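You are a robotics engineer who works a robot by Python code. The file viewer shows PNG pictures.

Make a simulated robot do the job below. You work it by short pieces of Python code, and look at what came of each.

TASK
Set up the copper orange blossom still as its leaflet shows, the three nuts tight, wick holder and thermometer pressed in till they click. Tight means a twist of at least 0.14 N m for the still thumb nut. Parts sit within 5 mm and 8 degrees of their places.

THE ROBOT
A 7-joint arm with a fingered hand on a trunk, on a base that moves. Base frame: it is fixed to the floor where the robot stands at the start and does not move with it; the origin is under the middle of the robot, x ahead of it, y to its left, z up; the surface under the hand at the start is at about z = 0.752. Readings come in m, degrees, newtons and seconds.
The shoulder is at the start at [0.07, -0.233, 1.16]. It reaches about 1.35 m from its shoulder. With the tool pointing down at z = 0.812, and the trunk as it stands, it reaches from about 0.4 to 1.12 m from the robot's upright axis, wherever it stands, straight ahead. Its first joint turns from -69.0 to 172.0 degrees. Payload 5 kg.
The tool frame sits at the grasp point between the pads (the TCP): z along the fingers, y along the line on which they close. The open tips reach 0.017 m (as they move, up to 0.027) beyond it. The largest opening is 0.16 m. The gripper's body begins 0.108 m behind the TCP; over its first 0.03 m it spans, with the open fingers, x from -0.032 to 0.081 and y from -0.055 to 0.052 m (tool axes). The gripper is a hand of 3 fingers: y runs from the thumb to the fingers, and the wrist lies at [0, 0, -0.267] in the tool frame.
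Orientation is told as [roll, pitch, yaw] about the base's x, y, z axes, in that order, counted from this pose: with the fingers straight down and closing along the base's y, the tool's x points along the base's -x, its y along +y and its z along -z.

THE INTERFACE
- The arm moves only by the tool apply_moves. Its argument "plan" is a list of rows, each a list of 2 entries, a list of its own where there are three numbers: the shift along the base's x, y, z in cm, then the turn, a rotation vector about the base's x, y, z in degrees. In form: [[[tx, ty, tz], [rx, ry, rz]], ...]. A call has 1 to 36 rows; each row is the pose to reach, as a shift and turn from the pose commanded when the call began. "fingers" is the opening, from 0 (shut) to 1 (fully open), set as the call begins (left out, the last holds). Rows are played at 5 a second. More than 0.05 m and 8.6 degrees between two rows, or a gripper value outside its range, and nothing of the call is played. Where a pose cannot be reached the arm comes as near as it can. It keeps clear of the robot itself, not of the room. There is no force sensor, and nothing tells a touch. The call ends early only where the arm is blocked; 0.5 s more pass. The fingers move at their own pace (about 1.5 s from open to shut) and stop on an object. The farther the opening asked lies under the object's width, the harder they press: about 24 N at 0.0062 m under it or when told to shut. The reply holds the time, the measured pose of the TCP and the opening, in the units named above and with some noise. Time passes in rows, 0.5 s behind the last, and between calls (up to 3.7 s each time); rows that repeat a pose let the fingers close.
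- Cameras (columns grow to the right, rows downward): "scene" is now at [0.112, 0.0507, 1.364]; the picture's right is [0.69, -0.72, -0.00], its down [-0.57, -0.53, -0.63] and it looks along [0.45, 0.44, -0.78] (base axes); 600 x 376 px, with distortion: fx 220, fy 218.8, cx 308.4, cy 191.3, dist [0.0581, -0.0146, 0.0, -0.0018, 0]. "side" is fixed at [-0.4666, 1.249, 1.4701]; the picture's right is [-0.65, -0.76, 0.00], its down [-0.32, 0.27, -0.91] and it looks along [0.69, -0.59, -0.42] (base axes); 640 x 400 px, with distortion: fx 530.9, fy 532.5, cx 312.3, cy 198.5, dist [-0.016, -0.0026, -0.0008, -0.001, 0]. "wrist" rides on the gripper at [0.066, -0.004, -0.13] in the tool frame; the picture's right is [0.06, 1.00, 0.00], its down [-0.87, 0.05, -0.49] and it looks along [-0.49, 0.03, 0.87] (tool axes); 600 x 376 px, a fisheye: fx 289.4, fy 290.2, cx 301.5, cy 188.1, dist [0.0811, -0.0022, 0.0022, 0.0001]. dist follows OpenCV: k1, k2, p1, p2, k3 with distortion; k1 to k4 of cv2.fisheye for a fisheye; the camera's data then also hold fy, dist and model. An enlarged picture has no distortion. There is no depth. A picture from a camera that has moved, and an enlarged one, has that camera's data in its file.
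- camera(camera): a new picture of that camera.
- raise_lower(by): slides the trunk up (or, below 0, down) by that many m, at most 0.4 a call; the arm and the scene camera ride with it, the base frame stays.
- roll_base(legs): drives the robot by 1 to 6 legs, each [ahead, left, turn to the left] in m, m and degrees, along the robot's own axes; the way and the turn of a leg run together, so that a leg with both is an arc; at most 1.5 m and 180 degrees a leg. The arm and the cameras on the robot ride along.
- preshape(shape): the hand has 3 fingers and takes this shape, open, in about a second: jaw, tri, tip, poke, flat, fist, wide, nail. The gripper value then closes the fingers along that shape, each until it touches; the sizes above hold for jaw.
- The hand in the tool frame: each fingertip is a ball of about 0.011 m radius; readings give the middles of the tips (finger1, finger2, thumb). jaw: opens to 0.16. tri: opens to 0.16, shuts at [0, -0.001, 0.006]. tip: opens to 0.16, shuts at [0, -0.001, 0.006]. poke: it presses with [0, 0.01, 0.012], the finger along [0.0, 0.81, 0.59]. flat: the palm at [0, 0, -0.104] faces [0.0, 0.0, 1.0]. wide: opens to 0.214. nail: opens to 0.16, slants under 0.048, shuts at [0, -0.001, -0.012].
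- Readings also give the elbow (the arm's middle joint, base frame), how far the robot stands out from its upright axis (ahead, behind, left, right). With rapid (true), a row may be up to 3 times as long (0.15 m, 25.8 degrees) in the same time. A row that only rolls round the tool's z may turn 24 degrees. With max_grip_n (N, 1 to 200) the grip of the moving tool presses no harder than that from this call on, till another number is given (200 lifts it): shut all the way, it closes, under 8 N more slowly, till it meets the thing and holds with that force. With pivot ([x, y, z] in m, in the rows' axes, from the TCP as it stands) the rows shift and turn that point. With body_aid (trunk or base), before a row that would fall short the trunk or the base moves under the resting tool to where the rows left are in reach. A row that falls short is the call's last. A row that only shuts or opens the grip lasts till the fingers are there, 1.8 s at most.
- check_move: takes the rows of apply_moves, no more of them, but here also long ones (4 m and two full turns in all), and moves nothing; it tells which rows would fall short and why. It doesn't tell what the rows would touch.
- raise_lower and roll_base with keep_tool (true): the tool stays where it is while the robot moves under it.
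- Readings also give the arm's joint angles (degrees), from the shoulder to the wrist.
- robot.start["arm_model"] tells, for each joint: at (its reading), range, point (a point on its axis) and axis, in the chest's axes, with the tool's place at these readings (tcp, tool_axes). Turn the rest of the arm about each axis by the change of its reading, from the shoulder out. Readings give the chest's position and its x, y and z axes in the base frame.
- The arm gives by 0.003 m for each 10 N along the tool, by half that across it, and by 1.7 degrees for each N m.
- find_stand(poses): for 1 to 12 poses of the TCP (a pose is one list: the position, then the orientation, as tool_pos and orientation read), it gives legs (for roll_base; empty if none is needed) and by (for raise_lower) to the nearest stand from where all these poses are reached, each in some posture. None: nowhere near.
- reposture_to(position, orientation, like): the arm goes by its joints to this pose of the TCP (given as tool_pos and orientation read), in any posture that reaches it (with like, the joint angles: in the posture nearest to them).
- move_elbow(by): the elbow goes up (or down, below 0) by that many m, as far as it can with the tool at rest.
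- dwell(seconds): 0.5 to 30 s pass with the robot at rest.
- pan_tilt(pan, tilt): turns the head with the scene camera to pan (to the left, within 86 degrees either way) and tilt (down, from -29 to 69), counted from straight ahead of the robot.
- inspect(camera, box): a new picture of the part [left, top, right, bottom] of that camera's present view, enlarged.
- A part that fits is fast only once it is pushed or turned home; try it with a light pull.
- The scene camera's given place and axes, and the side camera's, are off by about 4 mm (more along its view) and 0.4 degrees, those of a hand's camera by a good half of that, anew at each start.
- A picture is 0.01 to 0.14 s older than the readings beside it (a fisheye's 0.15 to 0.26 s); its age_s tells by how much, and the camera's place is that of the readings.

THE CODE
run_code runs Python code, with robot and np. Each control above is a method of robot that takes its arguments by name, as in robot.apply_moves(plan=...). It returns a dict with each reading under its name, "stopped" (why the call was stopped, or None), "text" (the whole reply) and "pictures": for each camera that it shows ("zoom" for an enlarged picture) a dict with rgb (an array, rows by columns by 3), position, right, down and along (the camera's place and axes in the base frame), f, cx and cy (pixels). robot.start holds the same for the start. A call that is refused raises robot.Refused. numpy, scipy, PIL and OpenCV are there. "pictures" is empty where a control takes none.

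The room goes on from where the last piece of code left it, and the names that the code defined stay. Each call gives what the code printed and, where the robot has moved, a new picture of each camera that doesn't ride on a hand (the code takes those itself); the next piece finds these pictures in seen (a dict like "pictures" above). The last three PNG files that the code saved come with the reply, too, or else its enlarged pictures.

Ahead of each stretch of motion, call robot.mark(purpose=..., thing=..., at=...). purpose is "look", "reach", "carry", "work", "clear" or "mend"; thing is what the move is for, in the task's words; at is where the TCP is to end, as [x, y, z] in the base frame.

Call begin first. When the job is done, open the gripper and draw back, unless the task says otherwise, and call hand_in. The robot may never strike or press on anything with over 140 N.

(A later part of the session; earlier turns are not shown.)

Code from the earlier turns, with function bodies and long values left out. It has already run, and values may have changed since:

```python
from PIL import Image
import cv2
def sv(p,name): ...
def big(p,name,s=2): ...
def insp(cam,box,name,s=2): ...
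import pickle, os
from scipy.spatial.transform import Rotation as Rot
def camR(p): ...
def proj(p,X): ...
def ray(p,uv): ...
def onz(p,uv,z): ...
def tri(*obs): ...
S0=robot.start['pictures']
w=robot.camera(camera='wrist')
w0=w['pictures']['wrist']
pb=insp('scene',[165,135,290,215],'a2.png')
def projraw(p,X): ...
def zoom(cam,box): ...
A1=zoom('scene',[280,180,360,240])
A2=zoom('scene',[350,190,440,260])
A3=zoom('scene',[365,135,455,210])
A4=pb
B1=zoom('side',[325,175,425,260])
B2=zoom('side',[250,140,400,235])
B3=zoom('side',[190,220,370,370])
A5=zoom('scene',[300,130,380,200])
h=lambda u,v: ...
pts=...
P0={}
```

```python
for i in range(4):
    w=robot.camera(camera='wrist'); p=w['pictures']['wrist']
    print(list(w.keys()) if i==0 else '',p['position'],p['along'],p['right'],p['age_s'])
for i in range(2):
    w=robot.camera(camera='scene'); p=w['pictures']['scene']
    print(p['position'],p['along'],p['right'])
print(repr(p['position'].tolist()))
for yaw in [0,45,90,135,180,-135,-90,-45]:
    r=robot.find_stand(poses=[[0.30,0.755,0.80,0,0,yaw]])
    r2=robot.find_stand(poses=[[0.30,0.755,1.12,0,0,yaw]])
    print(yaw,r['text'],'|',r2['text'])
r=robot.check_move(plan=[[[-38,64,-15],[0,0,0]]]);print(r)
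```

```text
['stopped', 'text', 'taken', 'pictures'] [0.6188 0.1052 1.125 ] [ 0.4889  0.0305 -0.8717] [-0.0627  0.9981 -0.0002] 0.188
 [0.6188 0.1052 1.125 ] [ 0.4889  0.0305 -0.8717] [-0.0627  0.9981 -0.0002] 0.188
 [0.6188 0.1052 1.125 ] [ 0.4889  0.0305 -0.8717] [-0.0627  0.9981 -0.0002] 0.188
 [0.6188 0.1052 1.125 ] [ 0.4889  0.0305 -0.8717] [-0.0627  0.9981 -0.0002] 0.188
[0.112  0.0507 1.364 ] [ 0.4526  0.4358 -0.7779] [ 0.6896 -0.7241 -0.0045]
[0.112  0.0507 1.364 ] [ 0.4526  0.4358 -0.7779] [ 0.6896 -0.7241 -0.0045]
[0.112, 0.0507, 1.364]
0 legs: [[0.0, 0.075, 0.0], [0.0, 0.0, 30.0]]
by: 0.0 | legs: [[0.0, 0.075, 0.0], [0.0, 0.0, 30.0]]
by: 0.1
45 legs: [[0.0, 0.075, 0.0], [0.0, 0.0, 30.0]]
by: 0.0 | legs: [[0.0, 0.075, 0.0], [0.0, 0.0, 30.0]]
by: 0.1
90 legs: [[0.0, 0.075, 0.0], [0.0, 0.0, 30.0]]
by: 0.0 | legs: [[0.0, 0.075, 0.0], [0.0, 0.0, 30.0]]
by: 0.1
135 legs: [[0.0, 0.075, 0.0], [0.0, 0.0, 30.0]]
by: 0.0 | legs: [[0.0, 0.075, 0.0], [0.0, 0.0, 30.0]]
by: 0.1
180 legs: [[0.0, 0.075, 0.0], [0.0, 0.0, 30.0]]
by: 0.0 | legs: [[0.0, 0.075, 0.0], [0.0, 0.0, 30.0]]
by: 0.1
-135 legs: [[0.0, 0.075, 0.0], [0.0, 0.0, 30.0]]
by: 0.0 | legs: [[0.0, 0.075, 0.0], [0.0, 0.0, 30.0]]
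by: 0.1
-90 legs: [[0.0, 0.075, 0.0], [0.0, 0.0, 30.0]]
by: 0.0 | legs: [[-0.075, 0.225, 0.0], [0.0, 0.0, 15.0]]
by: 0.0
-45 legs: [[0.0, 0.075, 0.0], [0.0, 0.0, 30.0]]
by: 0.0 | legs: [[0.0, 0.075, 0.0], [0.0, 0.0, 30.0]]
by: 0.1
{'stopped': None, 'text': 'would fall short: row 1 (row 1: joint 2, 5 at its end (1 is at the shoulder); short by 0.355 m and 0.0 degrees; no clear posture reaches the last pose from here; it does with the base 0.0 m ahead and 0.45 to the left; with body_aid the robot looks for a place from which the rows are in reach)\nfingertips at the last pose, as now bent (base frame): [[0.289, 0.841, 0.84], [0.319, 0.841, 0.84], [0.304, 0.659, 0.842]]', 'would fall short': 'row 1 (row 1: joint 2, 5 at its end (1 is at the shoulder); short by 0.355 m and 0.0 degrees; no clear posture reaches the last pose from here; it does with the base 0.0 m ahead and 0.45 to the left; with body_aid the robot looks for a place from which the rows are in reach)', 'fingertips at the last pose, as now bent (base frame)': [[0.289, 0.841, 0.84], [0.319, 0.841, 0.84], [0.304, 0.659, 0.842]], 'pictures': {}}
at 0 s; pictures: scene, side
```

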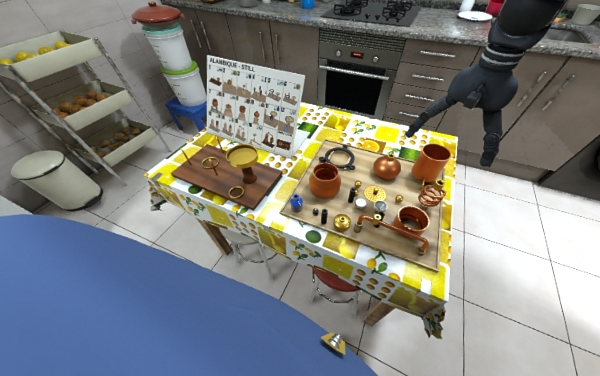

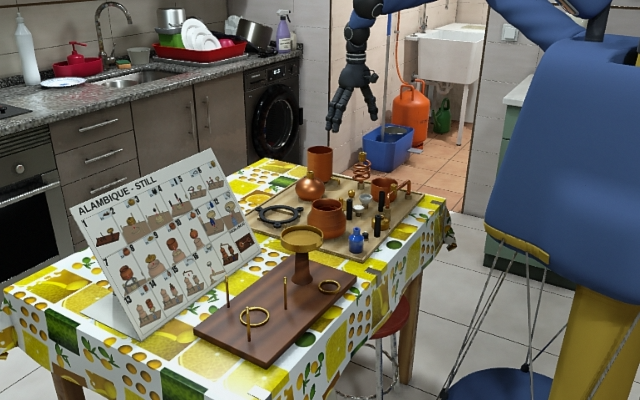

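```python
AM=robot.start['arm_model']
q0=np.array(AM['at']);qr=np.array(AM['range']);JP=np.array(AM['point']);JA=np.array(AM['axis']);JA/=np.linalg.norm(JA,axis=1)[:,None]
TC0=np.array(AM['tcp']);TA0=np.array(AM['tool_axes']).T
def rod(a,t):
    K=np.array([[0,-a[2],a[1]],[a[2],0,-a[0]],[-a[1],a[0],0]]);return np.eye(3)+np.sin(t)*K+(1-np.cos(t))*K@K
def fk(q,full=False):
    R=np.eye(3);t=np.zeros(3);ps=[];ax=[]
    for i in range(7):
        ps.append(R@JP[i]+t);ax.append(R@JA[i])
        Ri=rod(JA[i],np.radians(q[i]-q0[i]));t=R@(JP[i]-Ri@JP[i])+t;R=R@Ri
    if full: return R@TC0+t,R@TA0,np.array(ps),np.array(ax)
    return R@TC0+t,R@TA0
R0=np.diag([-1.,1,-1])
def ori2R(o): return Rot.from_euler('xyz',o,degrees=True).as_matrix()@R0
def R2ori(R): return Rot.from_matrix(R@R0.T).as_euler('xyz',degrees=True)
def ik(p,R,qi,w=0.02):
    q=np.array(qi,float);mid=qr.mean(1);hw=(qr[:,1]-qr[:,0])/2
    for it in range(60):
        t,Rr,ps,ax=fk(q,True)
        e=np.r_[p-t,0.3*Rot.from_matrix(R@Rr.T).as_rotvec()]
        J=np.vstack([np.cross(ax,t-ps).T,0.3*ax.T])
        Jp=J.T@np.linalg.inv(J@J.T+1e-4*np.eye(6))
        s=(q-mid)/hw; g=-np.sign(s)*np.abs(s)**7*0.3; g[6]=0
        dq=Jp@e+(np.eye(7)-Jp@J)@g*(1 if it<50 else 0)
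        dq*=min(1,0.25/ (np.abs(dq).max()+1e-9))
        q=q+np.degrees(dq); q[:6]=np.clip(q[:6],qr[:6,0],qr[:6,1])
    return q,np.linalg.norm(e)
def undist_raw(p,uv):
    K=np.array([[p['f'],0,p['cx']],[0,p['fy'],p['cy']],[0,0,1]])
    a=np.array([[uv]],float)
    n=cv2.fisheye.undistortPoints(a,K,np.array(p['dist'])) if p['model']=='fisheye' else cv2.undistortPoints(a,K,np.array(p['dist']))
    d=np.r_[n[0,0],1]@camR(p);return d/np.linalg.norm(d)
def onzraw(p,uv,z):
    d=undist_raw(p,uv);o=np.array(p['position']);return o+d*(z-o[2])/d[2]
th=np.radians(17.5);U=np.array([np.cos(th),np.sin(th),0]);V=np.array([-np.sin(th),np.cos(th),0])
for uv in [(145,175),(447,301),(457,137),(300,225)]:
    X=onzraw(S0['scene'],uv,0.748);print(X,X@U,X@V)
for uv in [(335,272),(340,280)]:
    X=onzraw(S0['scene'],uv,0.45);print('stool',X,X@U,X@V)
T={'burner':(0.4415,0.2235,0.77),'bottle':(0.39,0.372,0.79),'cond':(0.814,0.135,0.85),'condhi':(0.814,0.135,1.0),'coil':(0.678,0.069,0.87),'pipe':(0.49,0.09,0.83),'ring':(0.66,0.42,0.77),'A':(0.25,0.803,0.85),'B':(0.372,0.776,0.85),'ctr':(0.304,0.754,0.785),'ctrhi':(0.304,0.754,1.14),'bot2':(0.286,0.56,0.81),'dishhi':(0.357,0.583,1.13)}
def evalstand(bx,by,hd,dz,pr=False):
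    Rb=rod(np.array([0,0,1.]),np.radians(hd));c=np.array([bx,by,1.16+dz])+Rb@np.array([0.005,0,0]);worst=1e9
    for k,p in T.items():
        q,e=ik(Rb.T@(np.array(p)-c),Rb.T@ori2R([0,0,0]),q0)
        m=np.minimum(q-qr[:,0],qr[:,1]-q)[:6].min()-e*1000
        worst=min(worst,m)
        if pr: print(k,q.round(0),round(e,4),(Rb@fk(q,True)[2][3]+c).round(2))
    return worst
res=[]
for u in [0.0,-0.08]:
  for v in [0.2,0.35,0.5]:
    for hd in [17.5,32,47]:
      for dz in [0,0.12]:
        b=u*U+v*V;res.append((round(evalstand(b[0],b[1],hd,dz),1),u,v,hd,dz))
for r in sorted(res,reverse=True): print(r)
```

```text
[0.109  0.8925 0.748 ] 0.3723250648775324 0.8184113086182679
[ 0.4521 -0.102   0.748 ] 0.40054242662740536 -0.23320942405855732
[1.1371 0.1357 0.748 ] 1.1252283763498778 -0.21253229673788762
[0.3511 0.3192 0.748 ] 0.4308731350470681 0.19888773494114226
stool [0.4099 0.1895 0.45  ] 0.4478986469551031 0.057483364476792136
stool [0.3992 0.1552 0.45  ] 0.42742772499246495 0.028013159948934836
(np.float64(7.9), -0.08, 0.35, 17.5, 0.12)
(np.float64(6.7), 0.0, 0.35, 17.5, 0.12)
(np.float64(5.8), -0.08, 0.2, 32, 0.12)
(np.float64(5.3), -0.08, 0.5, 17.5, 0.12)
(np.float64(4.7), -0.08, 0.35, 17.5, 0)
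(np.float64(4.6), 0.0, 0.5, 17.5, 0.12)
(np.float64(2.3), 0.0, 0.35, 17.5, 0)
(np.float64(2.2), -0.08, 0.35, 32, 0.12)
(np.float64(2.0), -0.08, 0.2, 32, 0)
(np.float64(1.0), 0.0, 0.2, 32, 0.12)
(np.float64(-2.4), -0.08, 0.5, 32, 0.12)
(np.float64(-3.2), 0.0, 0.35, 32, 0.12)
(np.float64(-10.1), -0.08, 0.5, 17.5, 0)
(np.float64(-30.3), 0.0, 0.5, 32, 0.12)
(np.float64(-32.0), 0.0, 0.35, 47, 0.12)
(np.float64(-32.7), -0.08, 0.2, 47, 0.12)
(np.float64(-39.9), 0.0, 0.2, 32, 0)
(np.float64(-67.9), 0.0, 0.5, 17.5, 0)
(np.float64(-76.9), 0.0, 0.5, 47, 0.12)
(np.float64(-80.0), -0.08, 0.35, 32, 0)
(np.float64(-80.6), -0.08, 0.2, 17.5, 0)
(np.float64(-83.2), 0.0, 0.2, 17.5, 0)
(np.float64(-91.1), 0.0, 0.5, 32, 0)
(np.float64(-91.8), -0.08, 0.2, 17.5, 0.12)
(np.float64(-96.6), 0.0, 0.2, 17.5, 0.12)
(np.float64(-101.8), 0.0, 0.2, 47, 0.12)
(np.float64(-104.8), -0.08, 0.5, 32, 0)
(np.float64(-114.2), 0.0, 0.35, 32, 0)
(np.float64(-115.6), -0.08, 0.2, 47, 0)
(np.float64(-125.7), -0.08, 0.35, 47, 0.12)
(np.float64(-146.0), 0.0, 0.2, 47, 0)
(np.float64(-151.6), -0.08, 0.5, 47, 0.12)
(np.float64(-195.5), -0.08, 0.35, 47, 0)
(np.float64(-293.8), -0.08, 0.5, 47, 0)
(np.float64(-374.3), 0.0, 0.5, 47, 0)
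(np.float64(-374.7), 0.0, 0.35, 47, 0)
at 0 s; pictures: none, as the robot has not moved
```

```python
for (u,v,hd,dz) in [(-0.04,0.4,17.5,0.15),(0.0,0.42,10,0.15),(0.0,0.5,0,0.15),(-0.04,0.4,17.5,0.25),(0,0.45,10,0.25)]:
    b=u*U+v*V;print(u,v,hd,dz,b);print(evalstand(b[0],b[1],hd,dz,True))
p=insp('side',[315,0,400,140],'a1.png')
p=insp('scene',[395,30,530,175],'a2.png')
p=insp('side',[340,250,640,400],'a3.png')
```

```text
-0.04 0.4 17.5 0.15 [-0.1584  0.3695  0.    ]
burner [  85.   59. -112.  126.  -70.  -16.   82.] 0.0 [ 0.42 -0.18  1.27]
bottle [  91.   39. -116.  129.  -69.  -15.  104.] 0.0 [ 0.51 -0.01  1.3 ]
cond [  96.   49. -114.   75.  -72.    9.   44.] 0.0 [ 0.47 -0.09  1.34]
condhi [ 112.   48. -124.   78.  -76.   18.   46.] 0.0 [ 0.46 -0.09  1.44]
coil [ 100.   64. -115.   98.  -74.    2.   51.] 0.0 [ 0.38 -0.22  1.35]
pipe [  92.   74. -110.  123.  -75.   -9.   65.] 0.0 [ 0.32 -0.28  1.31]
ring [  89.   33. -112.   91.  -68.   -1.   75.] 0.0 [0.53 0.05 1.29]
A [  98.  -11. -111.  101.  -66.    4.  129.] 0.0 [0.45 0.47 1.38]
B [  98.   -3. -113.   96.  -66.    6.  117.] 0.0 [0.49 0.4  1.38]
ctr [  92.   -4. -114.  101.  -66.   -2.  122.] 0.0 [0.49 0.41 1.32]
ctrhi [ 127.   -1. -106.  108.  -62.   30.  129.] 0.0 [0.4  0.35 1.64]
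bot2 [  95.   12. -117.  126.  -66.  -10.  128.] 0.0 [0.53 0.26 1.35]
dishhi [ 127.   17. -109.  123.  -64.   26.  124.] 0.0 [0.44 0.18 1.63]
7.8217498048763
0.0 0.42 10 0.15 [-0.1263  0.4006  0.    ]
burner [  87.   53. -113.  127.  -70.  -17.   81.] 0.0 [ 0.41 -0.18  1.28]
bottle [  91.   33. -117.  130.  -68.  -15.  104.] 0.0 [ 0.51 -0.    1.31]
cond [  96.   43. -115.   76.  -71.    9.   44.] 0.0 [ 0.47 -0.09  1.34]
condhi [ 111.   42. -123.   79.  -75.   19.   46.] 0.0 [ 0.46 -0.09  1.45]
coil [ 100.   58. -115.   99.  -73.    3.   50.] 0.0 [ 0.38 -0.21  1.35]
pipe [  94.   68. -112.  124.  -74.   -9.   64.] 0.0 [ 0.31 -0.27  1.31]
ring [  90.   27. -113.   93.  -67.   -1.   75.] 0.0 [0.53 0.05 1.3 ]
A [  98.  -17. -109.  104.  -68.    2.  130.] 0.0 [0.46 0.47 1.37]
B [  98.   -9. -111.   99.  -66.    5.  117.] 0.0 [0.5  0.4  1.38]
ctr [  91.  -10. -113.  103.  -67.   -4.  123.] 0.0 [0.5  0.41 1.31]
ctrhi [ 128.   -6. -102.  110.  -61.   30.  130.] 0.0 [0.4  0.35 1.65]
bot2 [  95.    5. -117.  127.  -65.  -11.  129.] 0.0 [0.54 0.27 1.35]
dishhi [ 128.   12. -106.  125.  -62.   26.  125.] 0.0 [0.44 0.18 1.64]
6.073407375104161
0.0 0.5 0 0.15 [-0.1504  0.4769  0.    ]
burner [  88.   49. -113.  120.  -69.  -13.   69.] 0.0 [ 0.32 -0.15  1.28]
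bottle [  92.   32. -116.  125.  -68.  -13.   91.] 0.0 [ 0.41 -0.02  1.31]
cond [  94.   29. -116.   60.  -71.   15.   33.] 0.0 [ 0.42 -0.    1.33]
condhi [ 107.   29. -123.   64.  -74.   24.   35.] 0.0 [0.41 0.   1.44]
coil [  99.   47. -116.   87.  -71.    7.   40.] 0.0 [ 0.33 -0.14  1.36]
pipe [  95.   60. -113.  114.  -72.   -5.   53.] 0.0 [ 0.23 -0.22  1.33]
ring [  90.   20. -113.   86.  -67.    2.   66.] 0.0 [0.46 0.08 1.3 ]
A [  98.  -18. -108.  107.  -68.    1.  125.] 0.0 [0.44 0.46 1.37]
B [  98.  -12. -111.  100.  -66.    4.  111.] 0.0 [0.46 0.39 1.38]
ctr [  91.  -12. -112.  106.  -68.   -5.  116.] 0.0 [0.46 0.39 1.31]
ctrhi [ 129.   -6. -100.  113.  -60.   30.  124.] 0.0 [0.35 0.35 1.65]
bot2 [  95.    5. -117.  127.  -65.  -11.  118.] 0.0 [0.48 0.23 1.35]
dishhi [ 127.   11. -106.  124.  -62.   26.  115.] 0.0 [0.37 0.18 1.64]
4.773687262363217
-0.04 0.4 17.5 0.25 [-0.1584  0.3695  0.    ]
burner [  70.   58. -105.  119.  -67.  -24.   75.] 0.0 [ 0.41 -0.17  1.29]
bottle [  78.   39. -113.  121.  -68.  -23.   97.] 0.0 [ 0.5  -0.01  1.31]
cond [  85.   47. -108.   70.  -68.    4.   41.] 0.0 [ 0.48 -0.08  1.36]
condhi [ 101.   49. -117.   77.  -73.   12.   45.] 0.0 [ 0.47 -0.1   1.47]
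coil [  86.   63. -107.   94.  -70.   -3.   48.] 0.0 [ 0.39 -0.21  1.38]
pipe [  74.   72. -102.  118.  -68.  -16.   60.] 0.0 [ 0.32 -0.27  1.35]
ring [  79.   32. -107.   84.  -66.   -7.   70.] 0.0 [0.52 0.06 1.31]
A [  87.  -11. -113.   96.  -68.   -5.  124.] 0.0 [0.45 0.47 1.37]
B [  88.   -3. -113.   91.  -67.   -2.  112.] 0.0 [0.49 0.4  1.38]
ctr [  81.   -4. -114.   94.  -68.  -10.  115.] 0.0 [0.48 0.4  1.31]
ctrhi [ 118.   -2. -108.  109.  -62.   21.  129.] 0.0 [0.43 0.38 1.67]
bot2 [  84.   12. -117.  119.  -67.  -19.  121.] 0.0 [0.53 0.25 1.34]
dishhi [ 118.   16. -112.  124.  -64.   15.  124.] 0.0 [0.48 0.21 1.66]
10.841219564474102
0 0.45 10 0.25 [-0.1353  0.4292  0.    ]
burner [  71.   56. -106.  119.  -67.  -24.   70.] 0.0 [ 0.37 -0.17  1.29]
bottle [  78.   38. -114.  123.  -68.  -24.   92.] 0.0 [ 0.47 -0.02  1.3 ]
cond [  85.   42. -109.   68.  -68.    5.   37.] 0.0 [ 0.46 -0.06  1.36]
condhi [ 101.   44. -118.   75.  -72.   13.   42.] 0.0 [ 0.46 -0.07  1.48]
coil [  87.   59. -108.   92.  -69.   -2.   43.] 0.0 [ 0.37 -0.18  1.38]
pipe [  76.   69. -103.  116.  -68.  -15.   55.] 0.0 [ 0.29 -0.25  1.35]
ring [  79.   29. -108.   86.  -66.   -8.   67.] 0.0 [0.51 0.06 1.31]
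A [  86.  -14. -113.  101.  -69.   -7.  125.] 0.0 [0.47 0.47 1.37]
B [  88.   -7. -113.   96.  -67.   -4.  112.] 0.0 [0.5  0.41 1.38]
ctr [  80.   -7. -114.   99.  -68.  -13.  116.] 0.0 [0.49 0.41 1.31]
ctrhi [ 119.   -5. -106.  114.  -61.   19.  130.] 0.0 [0.44 0.38 1.68]
bot2 [  83.   10. -119.  122.  -67.  -21.  120.] 0.0 [0.53 0.25 1.33]
dishhi [ 118.   13. -110.  128.  -63.   14.  123.] 0.0 [0.47 0.21 1.67]
8.962232305349477
at 0 s; pictures: a1.png, a2.png, a3.png
```

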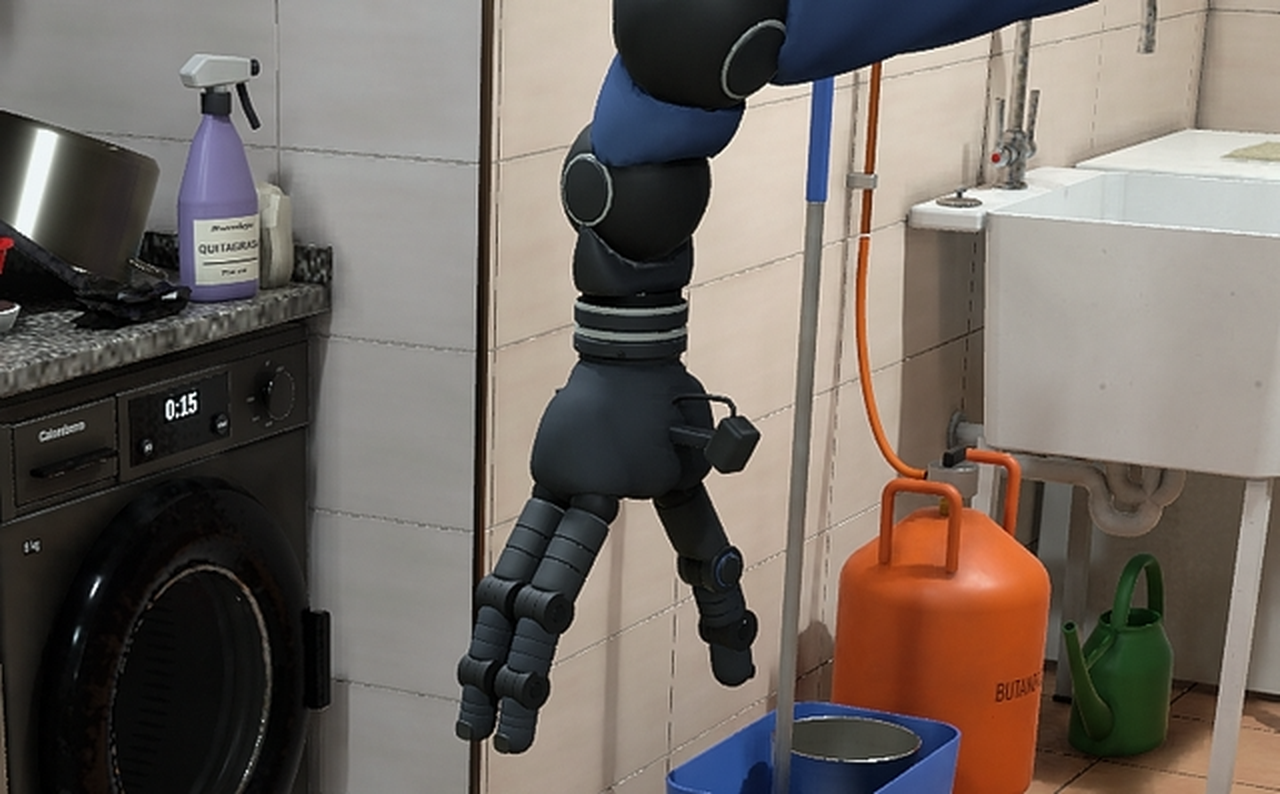

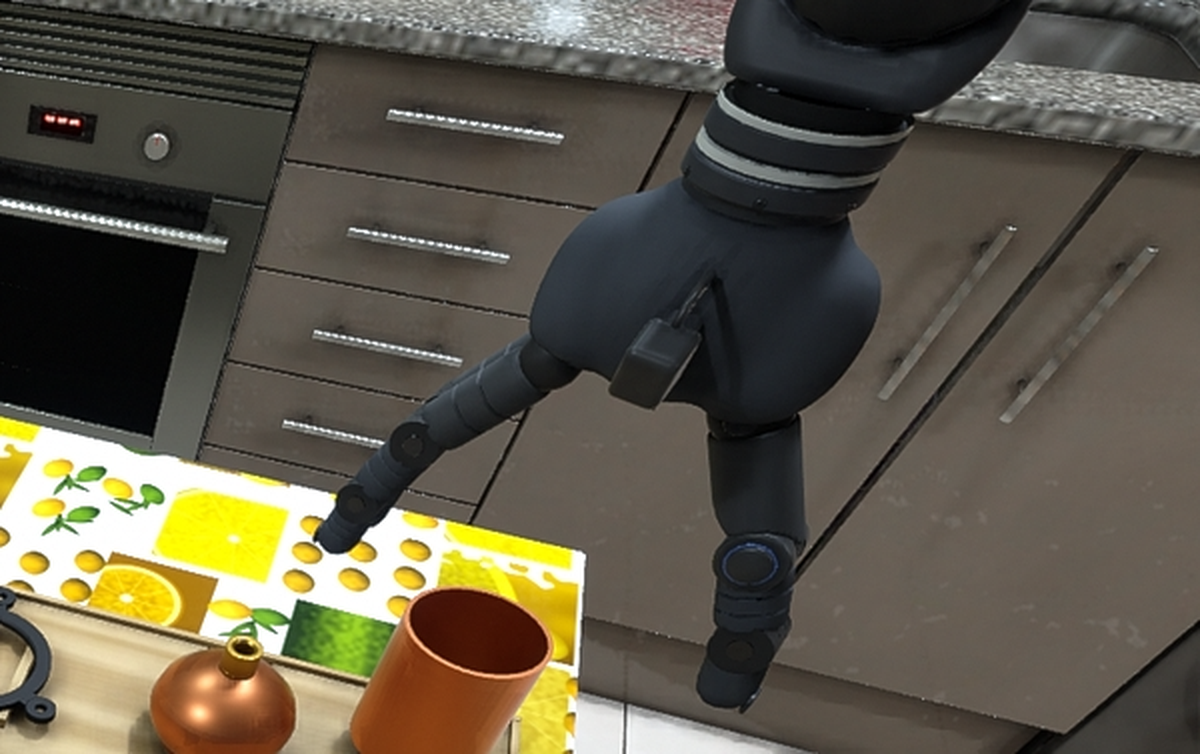

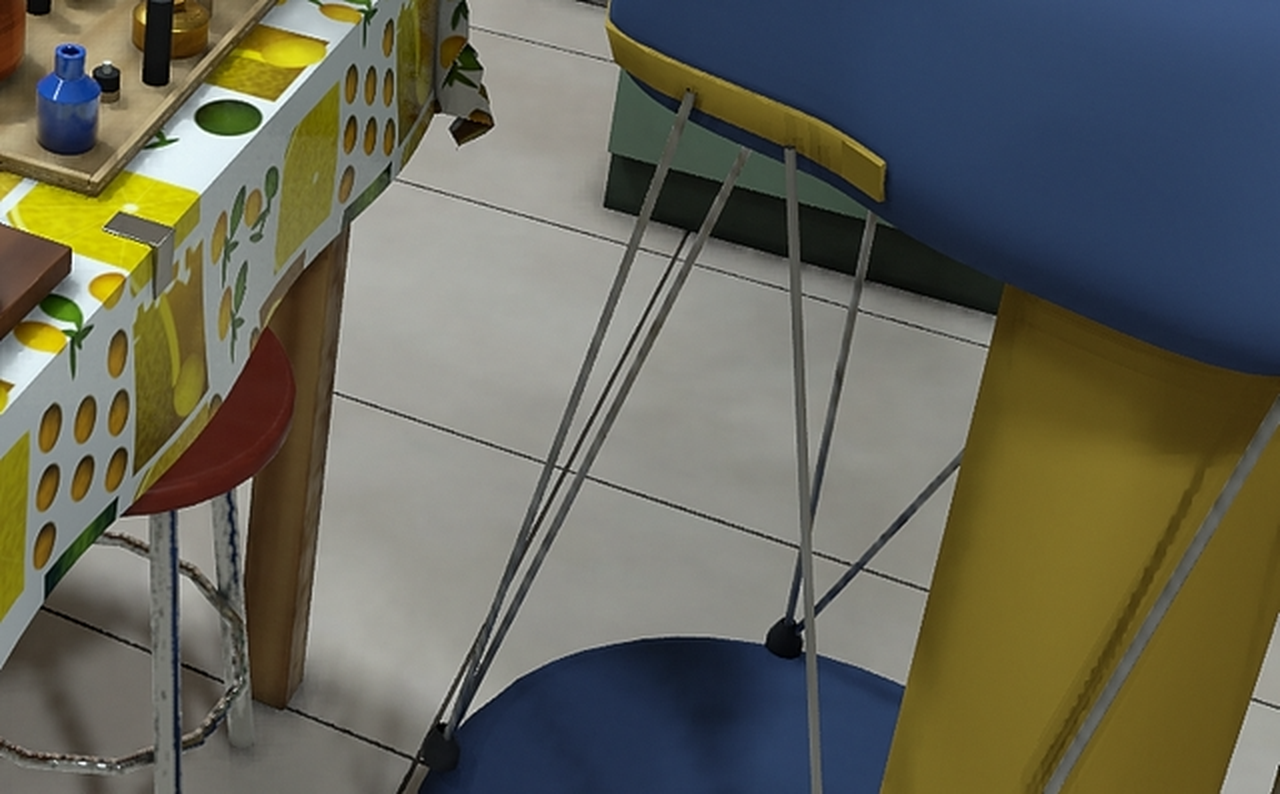

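```python
import time
def mosaic(cam,box,z=6.0,raw=None):
    if raw is None: raw=robot.camera(camera=cam)['pictures'][cam]
    H,W=raw['rgb'].shape[:2]
    tw,thh=W/z,H/z
    box=[max(0,box[0]),max(0,box[1]),min(W,box[2]),min(H,box[3])]
    def starts(a,b,t,L):
        if b-a<=t: return [min(max(0,(a+b-t)/2),L-t)]
        n=int(np.ceil((b-a-t)/(t*0.85)))+1; return list(np.linspace(a,b-t,n))
    tiles=[zoom(cam,[x,y,x+tw,y+thh]) for y in starts(box[1],box[3],thh,H) for x in starts(box[0],box[2],tw,W)]
    if len(tiles)==1:
        t=dict(tiles[0]);t['cam']=cam;return t
    f=raw['f']*z
    ex=np.array([[(-t['cx'])/t['f'],(-t['cy'])/t['f'],(W-1-t['cx'])/t['f'],(t['rgb'].shape[0]-1-t['cy'])/t['f']] for t in tiles])
    x0,y0=ex[:,0].min(),ex[:,1].min();x1,y1=ex[:,2].max(),ex[:,3].max()
    Wm,Hm=int((x1-x0)*f)+1,int((y1-y0)*f)+1;cx,cy=-x0*f,-y0*f
    acc=np.zeros((Hm,Wm,3),np.float32);ws=np.zeros((Hm,Wm),np.float32)
    for t in tiles:
        s=f/t['f'];M=np.array([[s,0,cx-s*t['cx']],[0,s,cy-s*t['cy']]])
        hh,ww=t['rgb'].shape[:2];wy=np.minimum(np.arange(hh),hh-1-np.arange(hh));wx=np.minimum(np.arange(ww),ww-1-np.arange(ww))
        wt=np.clip(np.minimum(wy[:,None],wx[None,:])-1.5,0,20).astype(np.float32)*(t['f']/f)**4
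        wi=cv2.warpAffine(wt,M,(Wm,Hm));im=cv2.warpAffine(np.asarray(t['rgb']).astype(np.float32),M,(Wm,Hm),flags=cv2.INTER_CUBIC)
        acc+=im*wi[...,None];ws+=wi
    out={k:tiles[0][k] for k in ('position','right','down','along')}
    out.update(rgb=np.clip(acc/np.maximum(ws,1e-6)[...,None],0,255).astype(np.uint8),f=f,cx=cx,cy=cy,cam=cam)
    return out
t=time.time()
CAL={}
CAL['scene0']=mosaic('scene',[140,85,465,315])
CAL['side0']=mosaic('side',[0,135,460,400])
CAL['wrist0']=mosaic('wrist',[170,0,520,320],z=4)
print(time.time()-t,[(k,v['rgb'].shape) for k,v in CAL.items()])
sv(CAL['scene0'],'a1.png');sv(CAL['wrist0'],'a2.png')
pickle.dump(CAL,open('cal.pkl','wb'))
```

```text
45.749104738235474 [('scene0', (1370, 1920, 3)), ('side0', (1597, 2785, 3)), ('wrist0', (1960, 1804, 3))]
at 0 s; pictures: a1.png, a2.png
```

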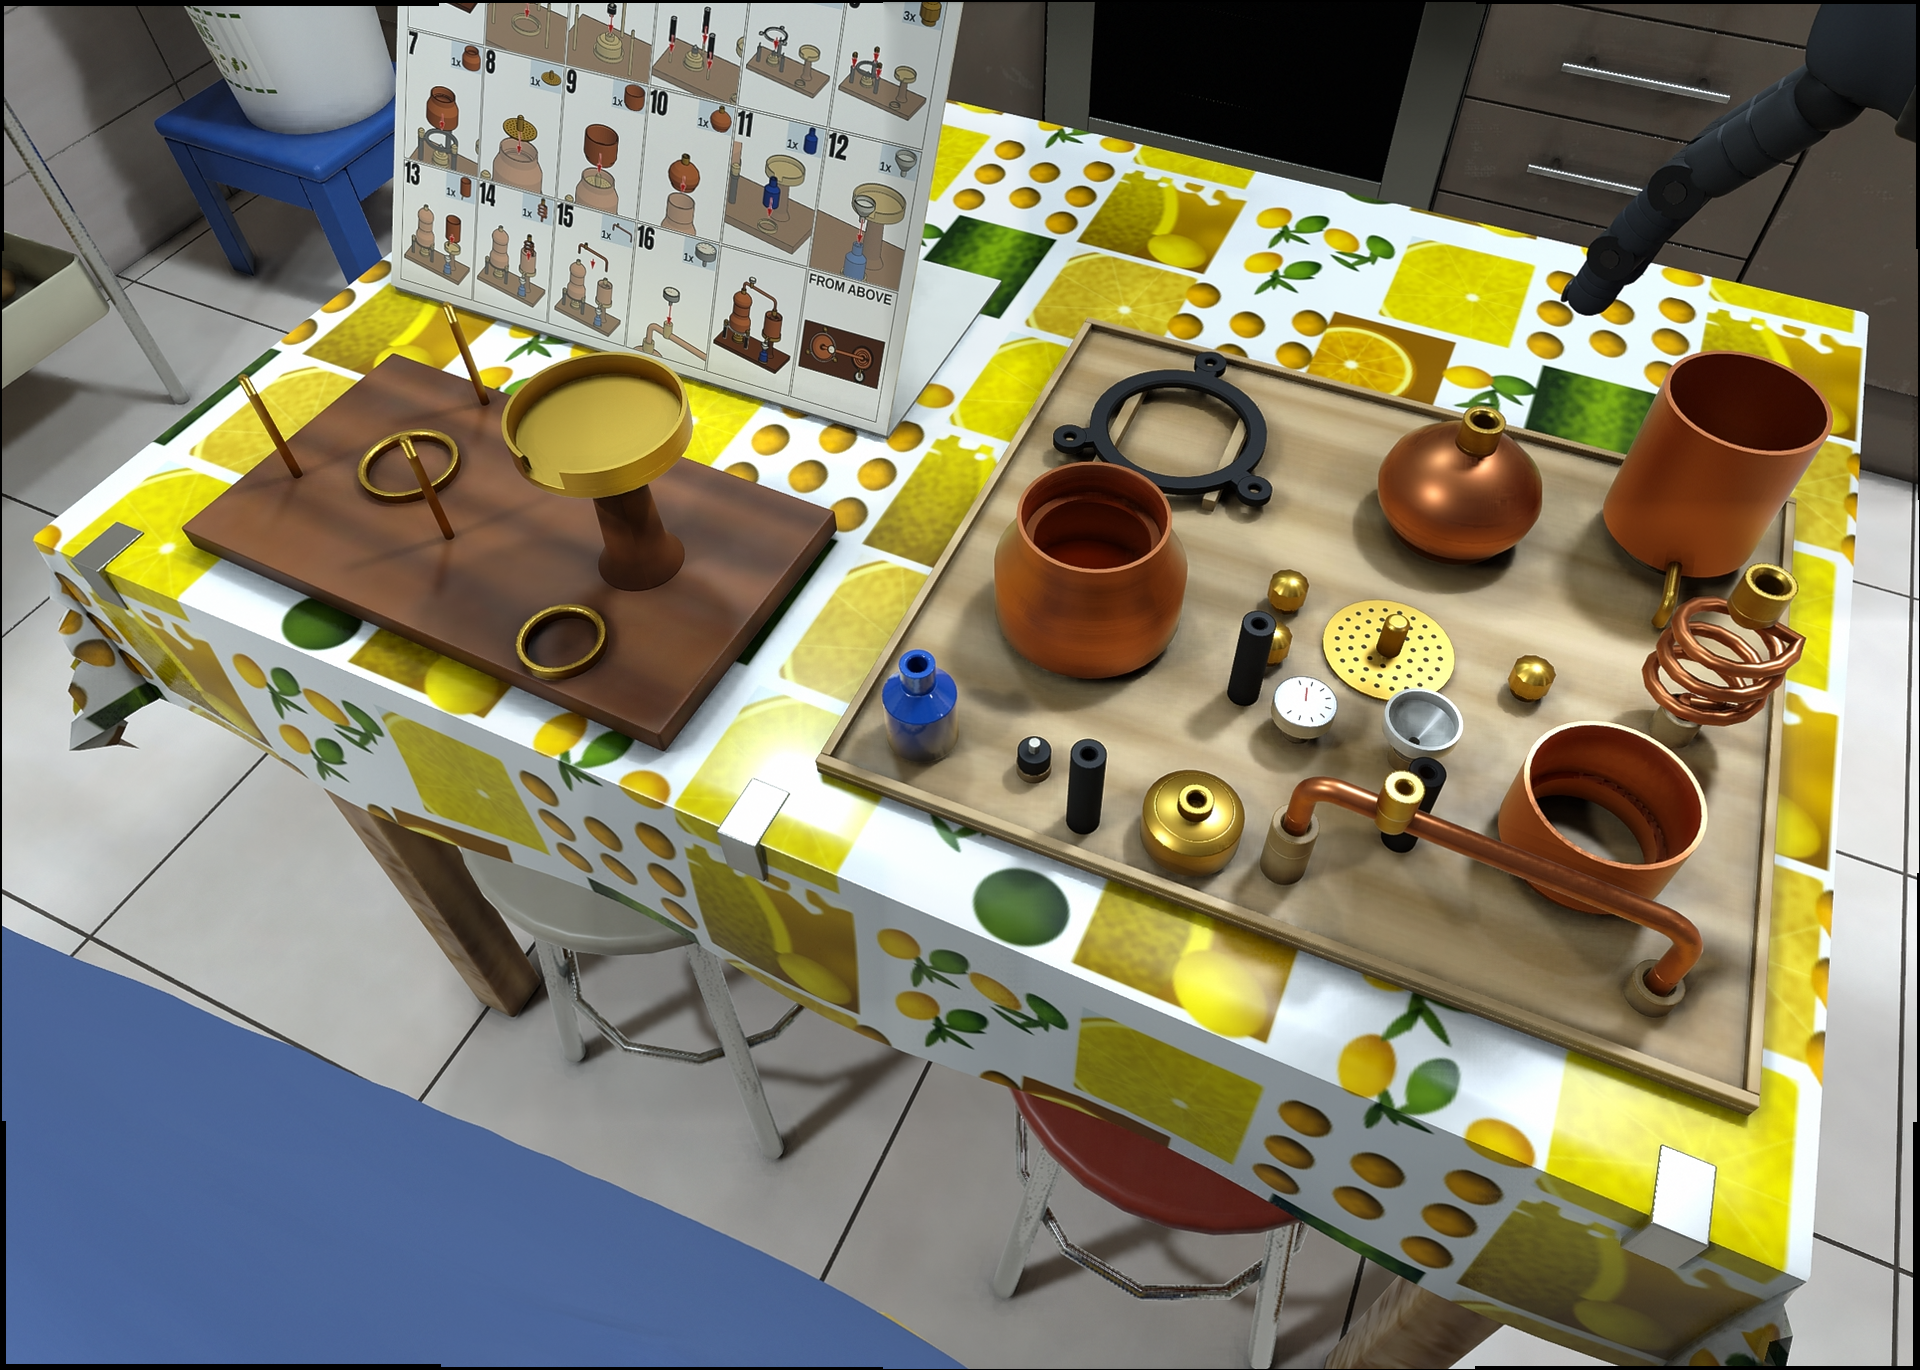

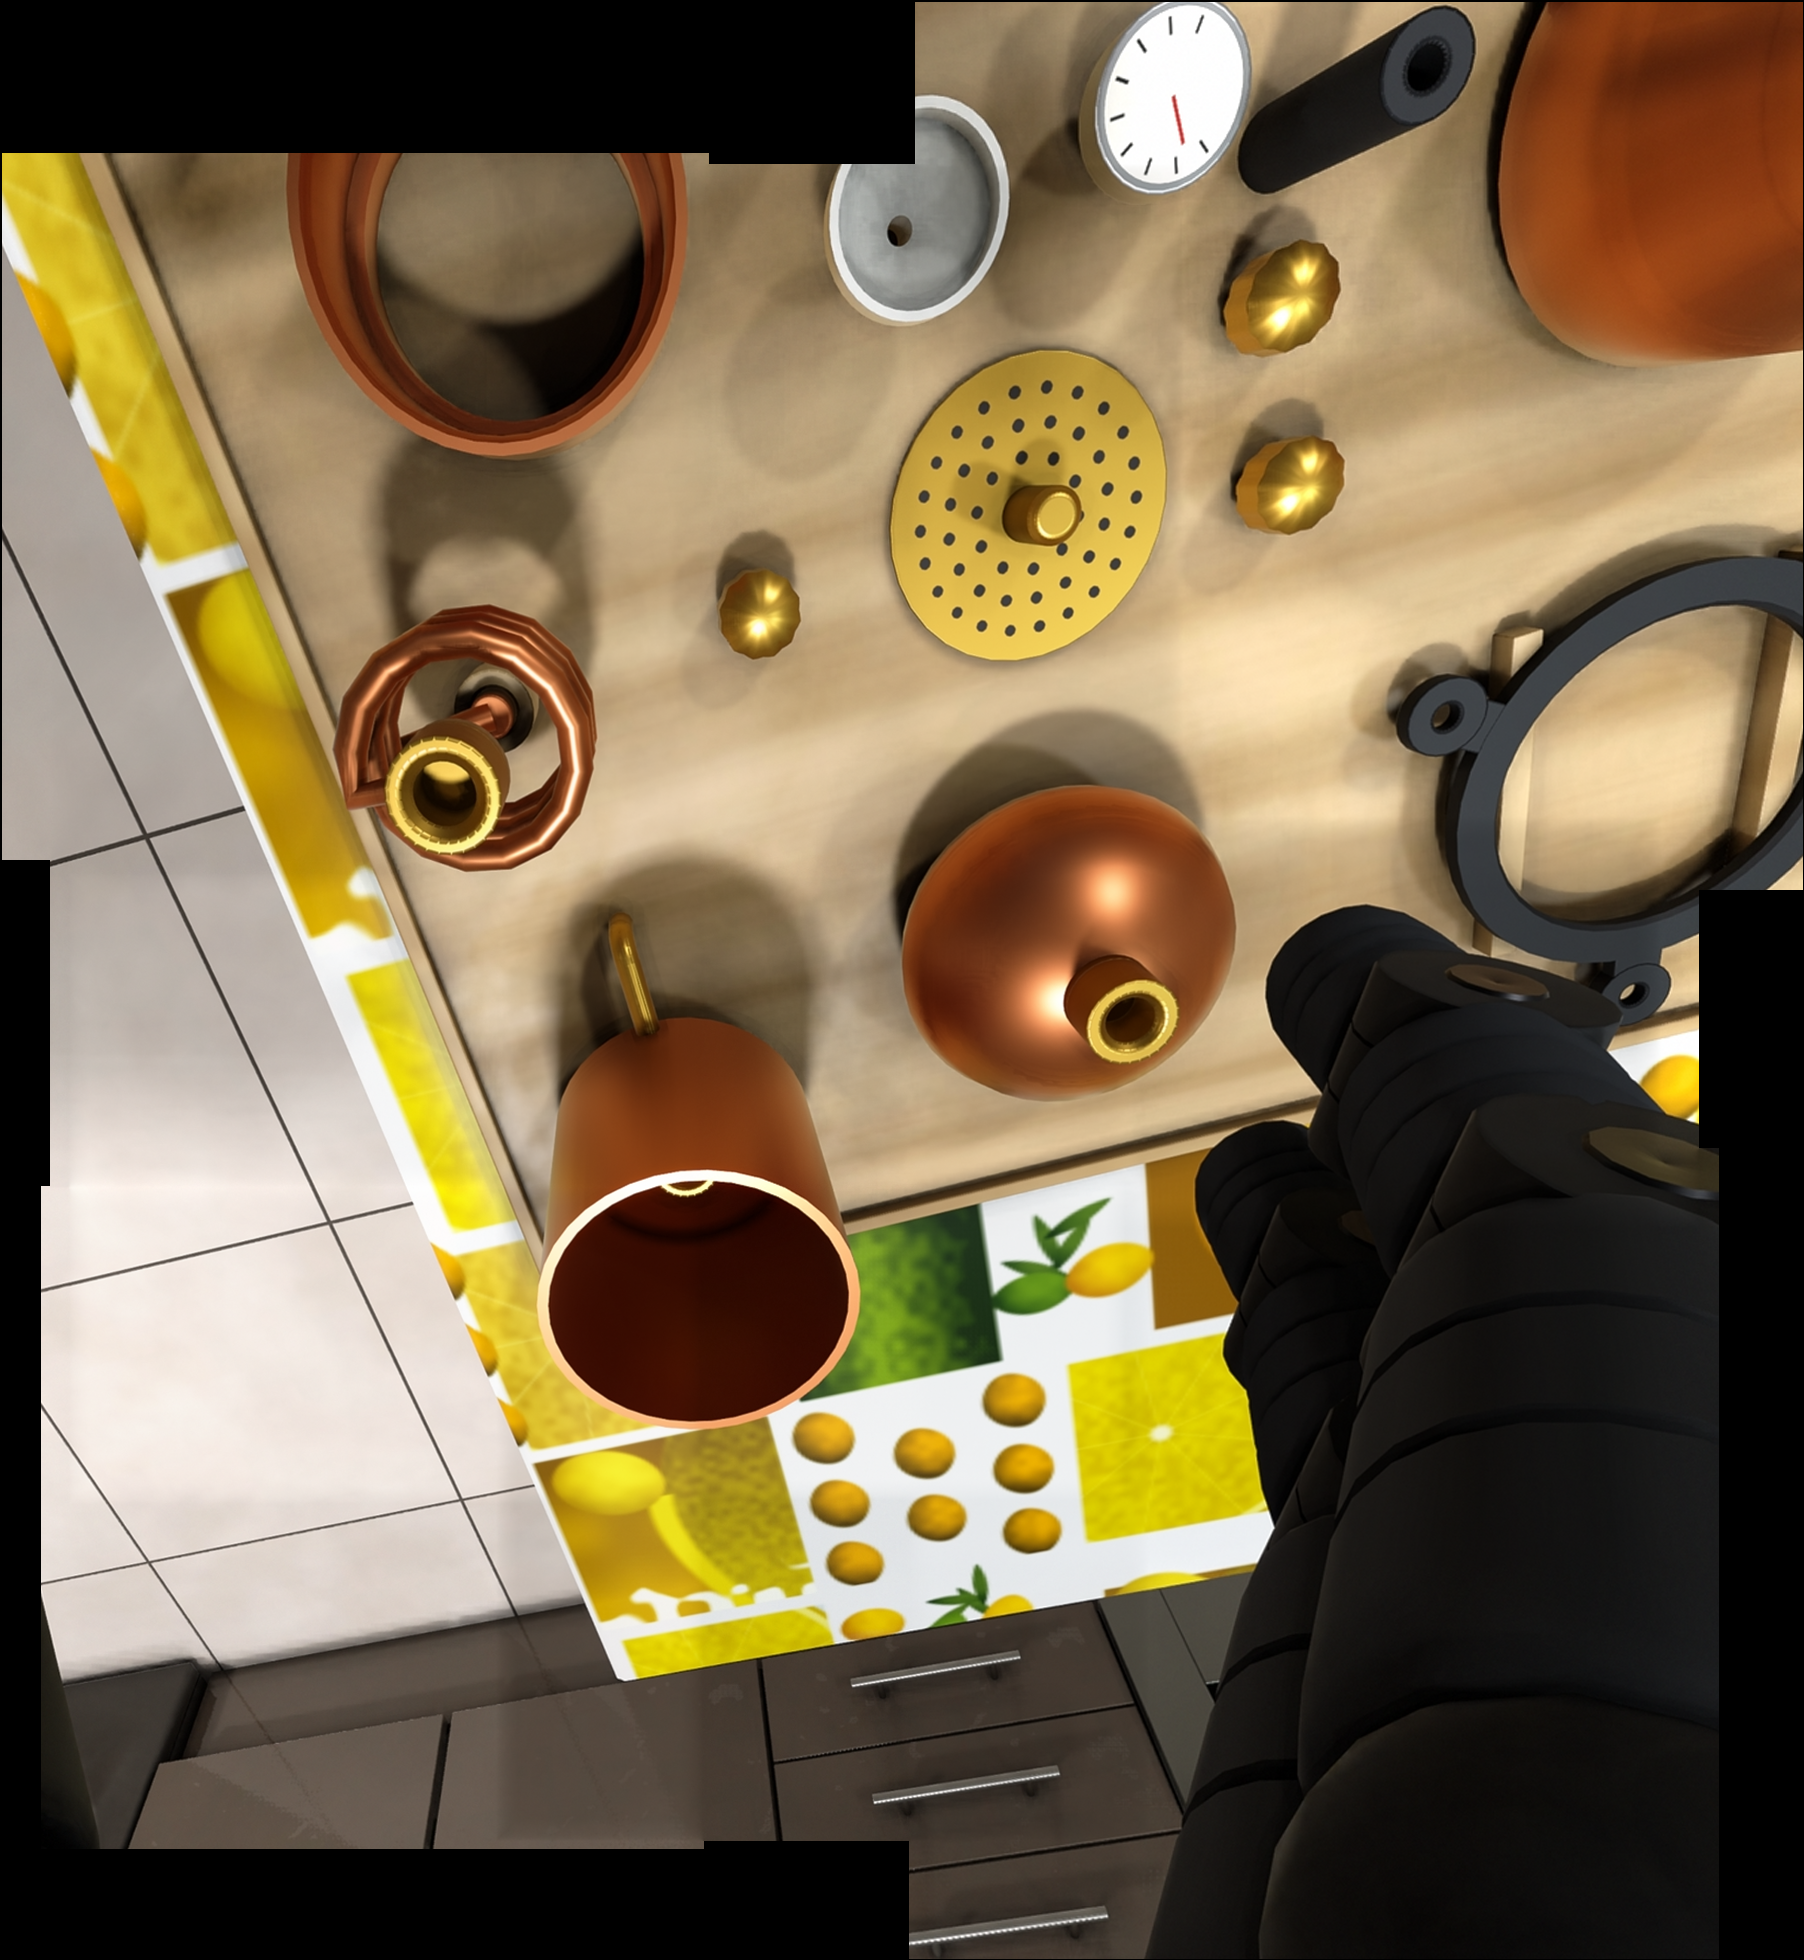

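```python
LOG=[]
def rep(r,keys=('time','stopped','tool_pos','orientation','opening','fingertips','joint angles')):
    global LAST
    LAST=r;LOG.append({k:v for k,v in r.items() if k!='pictures'})
    print('; '.join(f"{k}={np.asarray(r[k]).tolist() if k in r and r[k] is not None else None}" for k in keys))
b=-0.05*U+0.35*V;hd=17.5
leg=rod(np.array([0,0,1.]),-np.radians(hd/2))@b/np.sinc(np.radians(hd/2)/np.pi)
robot.mark(purpose='reach',thing='spirit burner',at=[0.467,0.631,1.176])
r=robot.raise_lower(by=0.18);rep(r)
r=robot.roll_base(legs=[[float(leg[0]),float(leg[1]),hd]]);rep(r)
r=robot.pan_tilt(pan=0,tilt=52);print(r['text']);LAST=r
w=robot.camera(camera='wrist')['pictures']['wrist'];print({a:b for a,b in w.items() if a!='rgb'});big(w,'a1.png')
```

```text
time=2.8; stopped=None; tool_pos=[0.685, 0.1099, 1.1746]; orientation=[0.1, 0.1, 0.0]; opening=0.1598; fingertips=[[0.0149, 0.0895, 0.0068], [-0.0155, 0.0899, 0.0067], [0.0001, -0.0919, 0.0056]]; joint angles=[119.5, 10.6, -104.3, 101.5, -75.7, 26.6, 90.7]
time=5.5; stopped=None; tool_pos=[0.4651, 0.6279, 1.1752]; orientation=[0.0, 0.1, 18.0]; opening=0.1599; fingertips=[[0.0149, 0.0895, 0.0057], [-0.0151, 0.0903, 0.0054], [0.0001, -0.0919, 0.0056]]; joint angles=[119.6, 10.5, -104.3, 101.5, -75.7, 26.6, 90.7]
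time: 7.0
tool_pos: [0.4673, 0.6263, 1.1761]
orientation: [0.1, 0.1, 17.9]
opening: 0.1599
shape: jaw
fingertips: [[0.0149, 0.0895, 0.0057], [-0.0151, 0.0903, 0.0054], [0.0001, -0.0919, 0.0056]]
joint angles: [119.6, 10.6, -104.3, 101.5, -75.7, 26.6, 90.7]
elbow: [0.4742, 0.1993, 1.607]
trunk travel left (down, up): [-0.729, 0.211]
robot x, y, heading: [-0.1516, 0.3115, 17.7]
stands out: [0.737, 0.28, 0.28, 0.376]
chest position: [-0.1454, 0.3113, 1.3385]
chest axes: [[0.952, 0.3059, -0.0047], [-0.3059, 0.9521, 0.0018], [0.005, -0.0002, 1.0]]
head pan, tilt: [-0.1, 52.1]
{'position': array([0.4051, 0.6027, 1.3056]), 'right': array([-0.3641,  0.9313,  0.0009]), 'down': array([0.8122, 0.3172, 0.4896]), 'along': array([ 0.4557,  0.179 , -0.872 ]), 'f': 289.4, 'cx': 301.5, 'cy': 188.1, 'fy': 290.2, 'dist': array([ 0.0811, -0.0022,  0.0022,  0.0001]), 'model': 'fisheye', 'age_s': 0.189}
at 7 s; pictures: scene, side, a1.png
```

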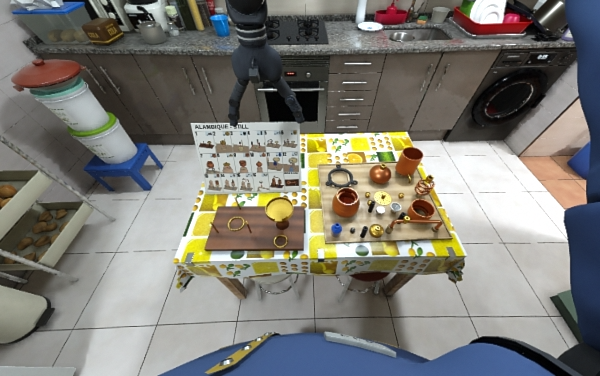

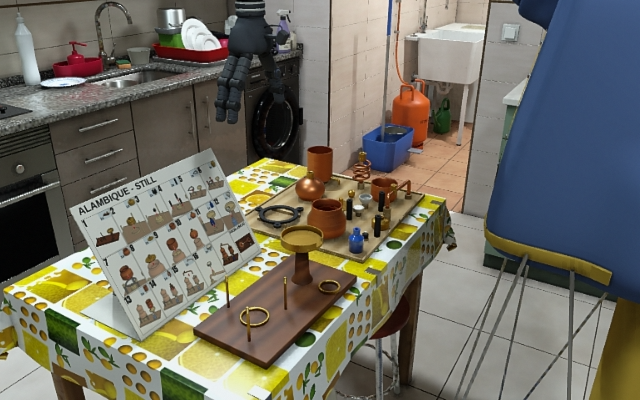

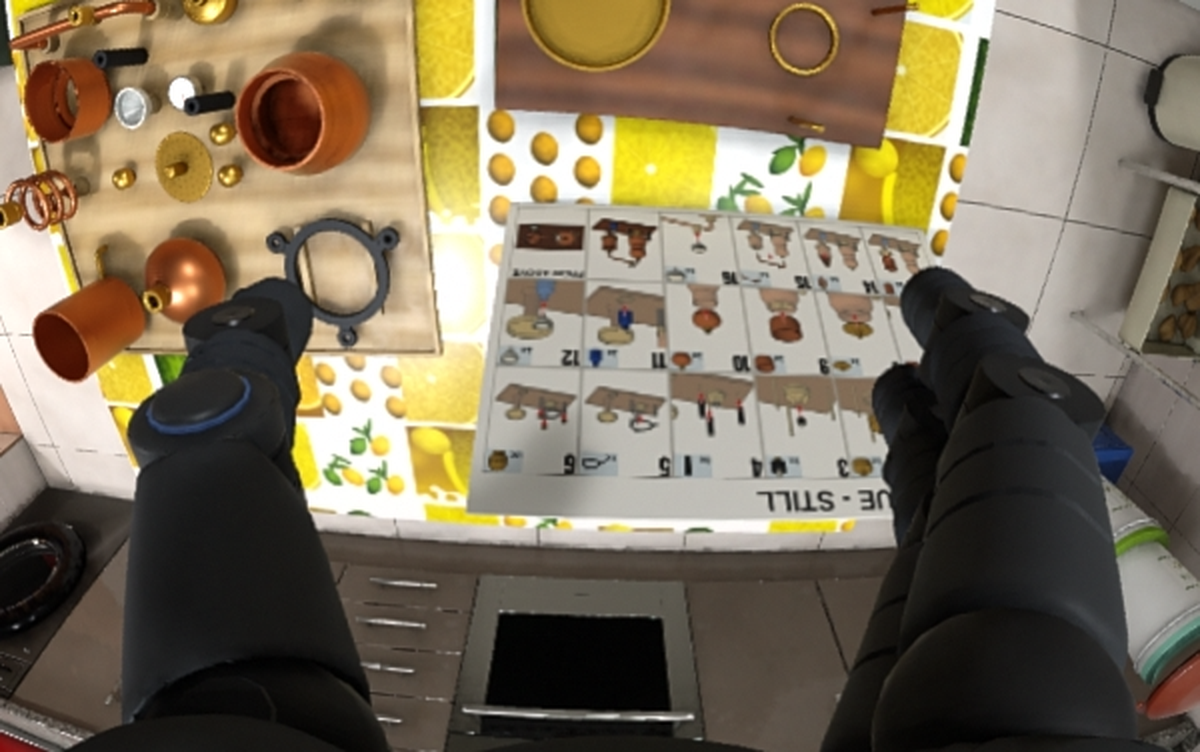

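```python
CAL['scene1']=mosaic('scene',[175,120,470,275])
CAL['wrist1']=mosaic('wrist',[30,0,490,270],z=4)
pickle.dump(CAL,open('cal.pkl','wb'))
print({k:v for k,v in CAL['scene1'].items() if k!='rgb'})
sv(CAL['scene1'],'a1.png')
def rect(p,org,ex,ey,w,h_,res):
    # picture of plane: pixel (i,j) -> org+ex*i*res+ey*j*res
    I,J=np.meshgrid(np.arange(w),np.arange(h_))
    X=org+ex*(I[...,None]*res)+ey*(J[...,None]*res)
    uv=proj(p,X).astype(np.float32)
    dep=(X-p['position'])@np.asarray(p['along']);uv[dep<0.01]=-10
    return cv2.remap(np.asarray(p['rgb']),uv[...,0],uv[...,1],cv2.INTER_CUBIC)
ims=[rect(CAL[k],1.15*U+0.85*V+np.array([0,0,0.748]),-V,-U,1120,800,0.001) for k in ['scene0','scene1','side0','wrist1']]
Image.fromarray(np.vstack([np.hstack(ims[:2]),np.hstack(ims[2:])])).save('a2.png')
```

```text
{'position': array([-0.0244,  0.3505,  1.5414]), 'right': array([ 0.305 , -0.9523, -0.0018]), 'down': array([-0.7543, -0.2405, -0.6109]), 'along': array([ 0.5814,  0.1877, -0.7917]), 'f': 1320.0, 'cx': np.float64(790.9805406223971), 'cy': np.float64(427.5732566063451), 'cam': 'scene'}
at 7 s; pictures: a1.png
```

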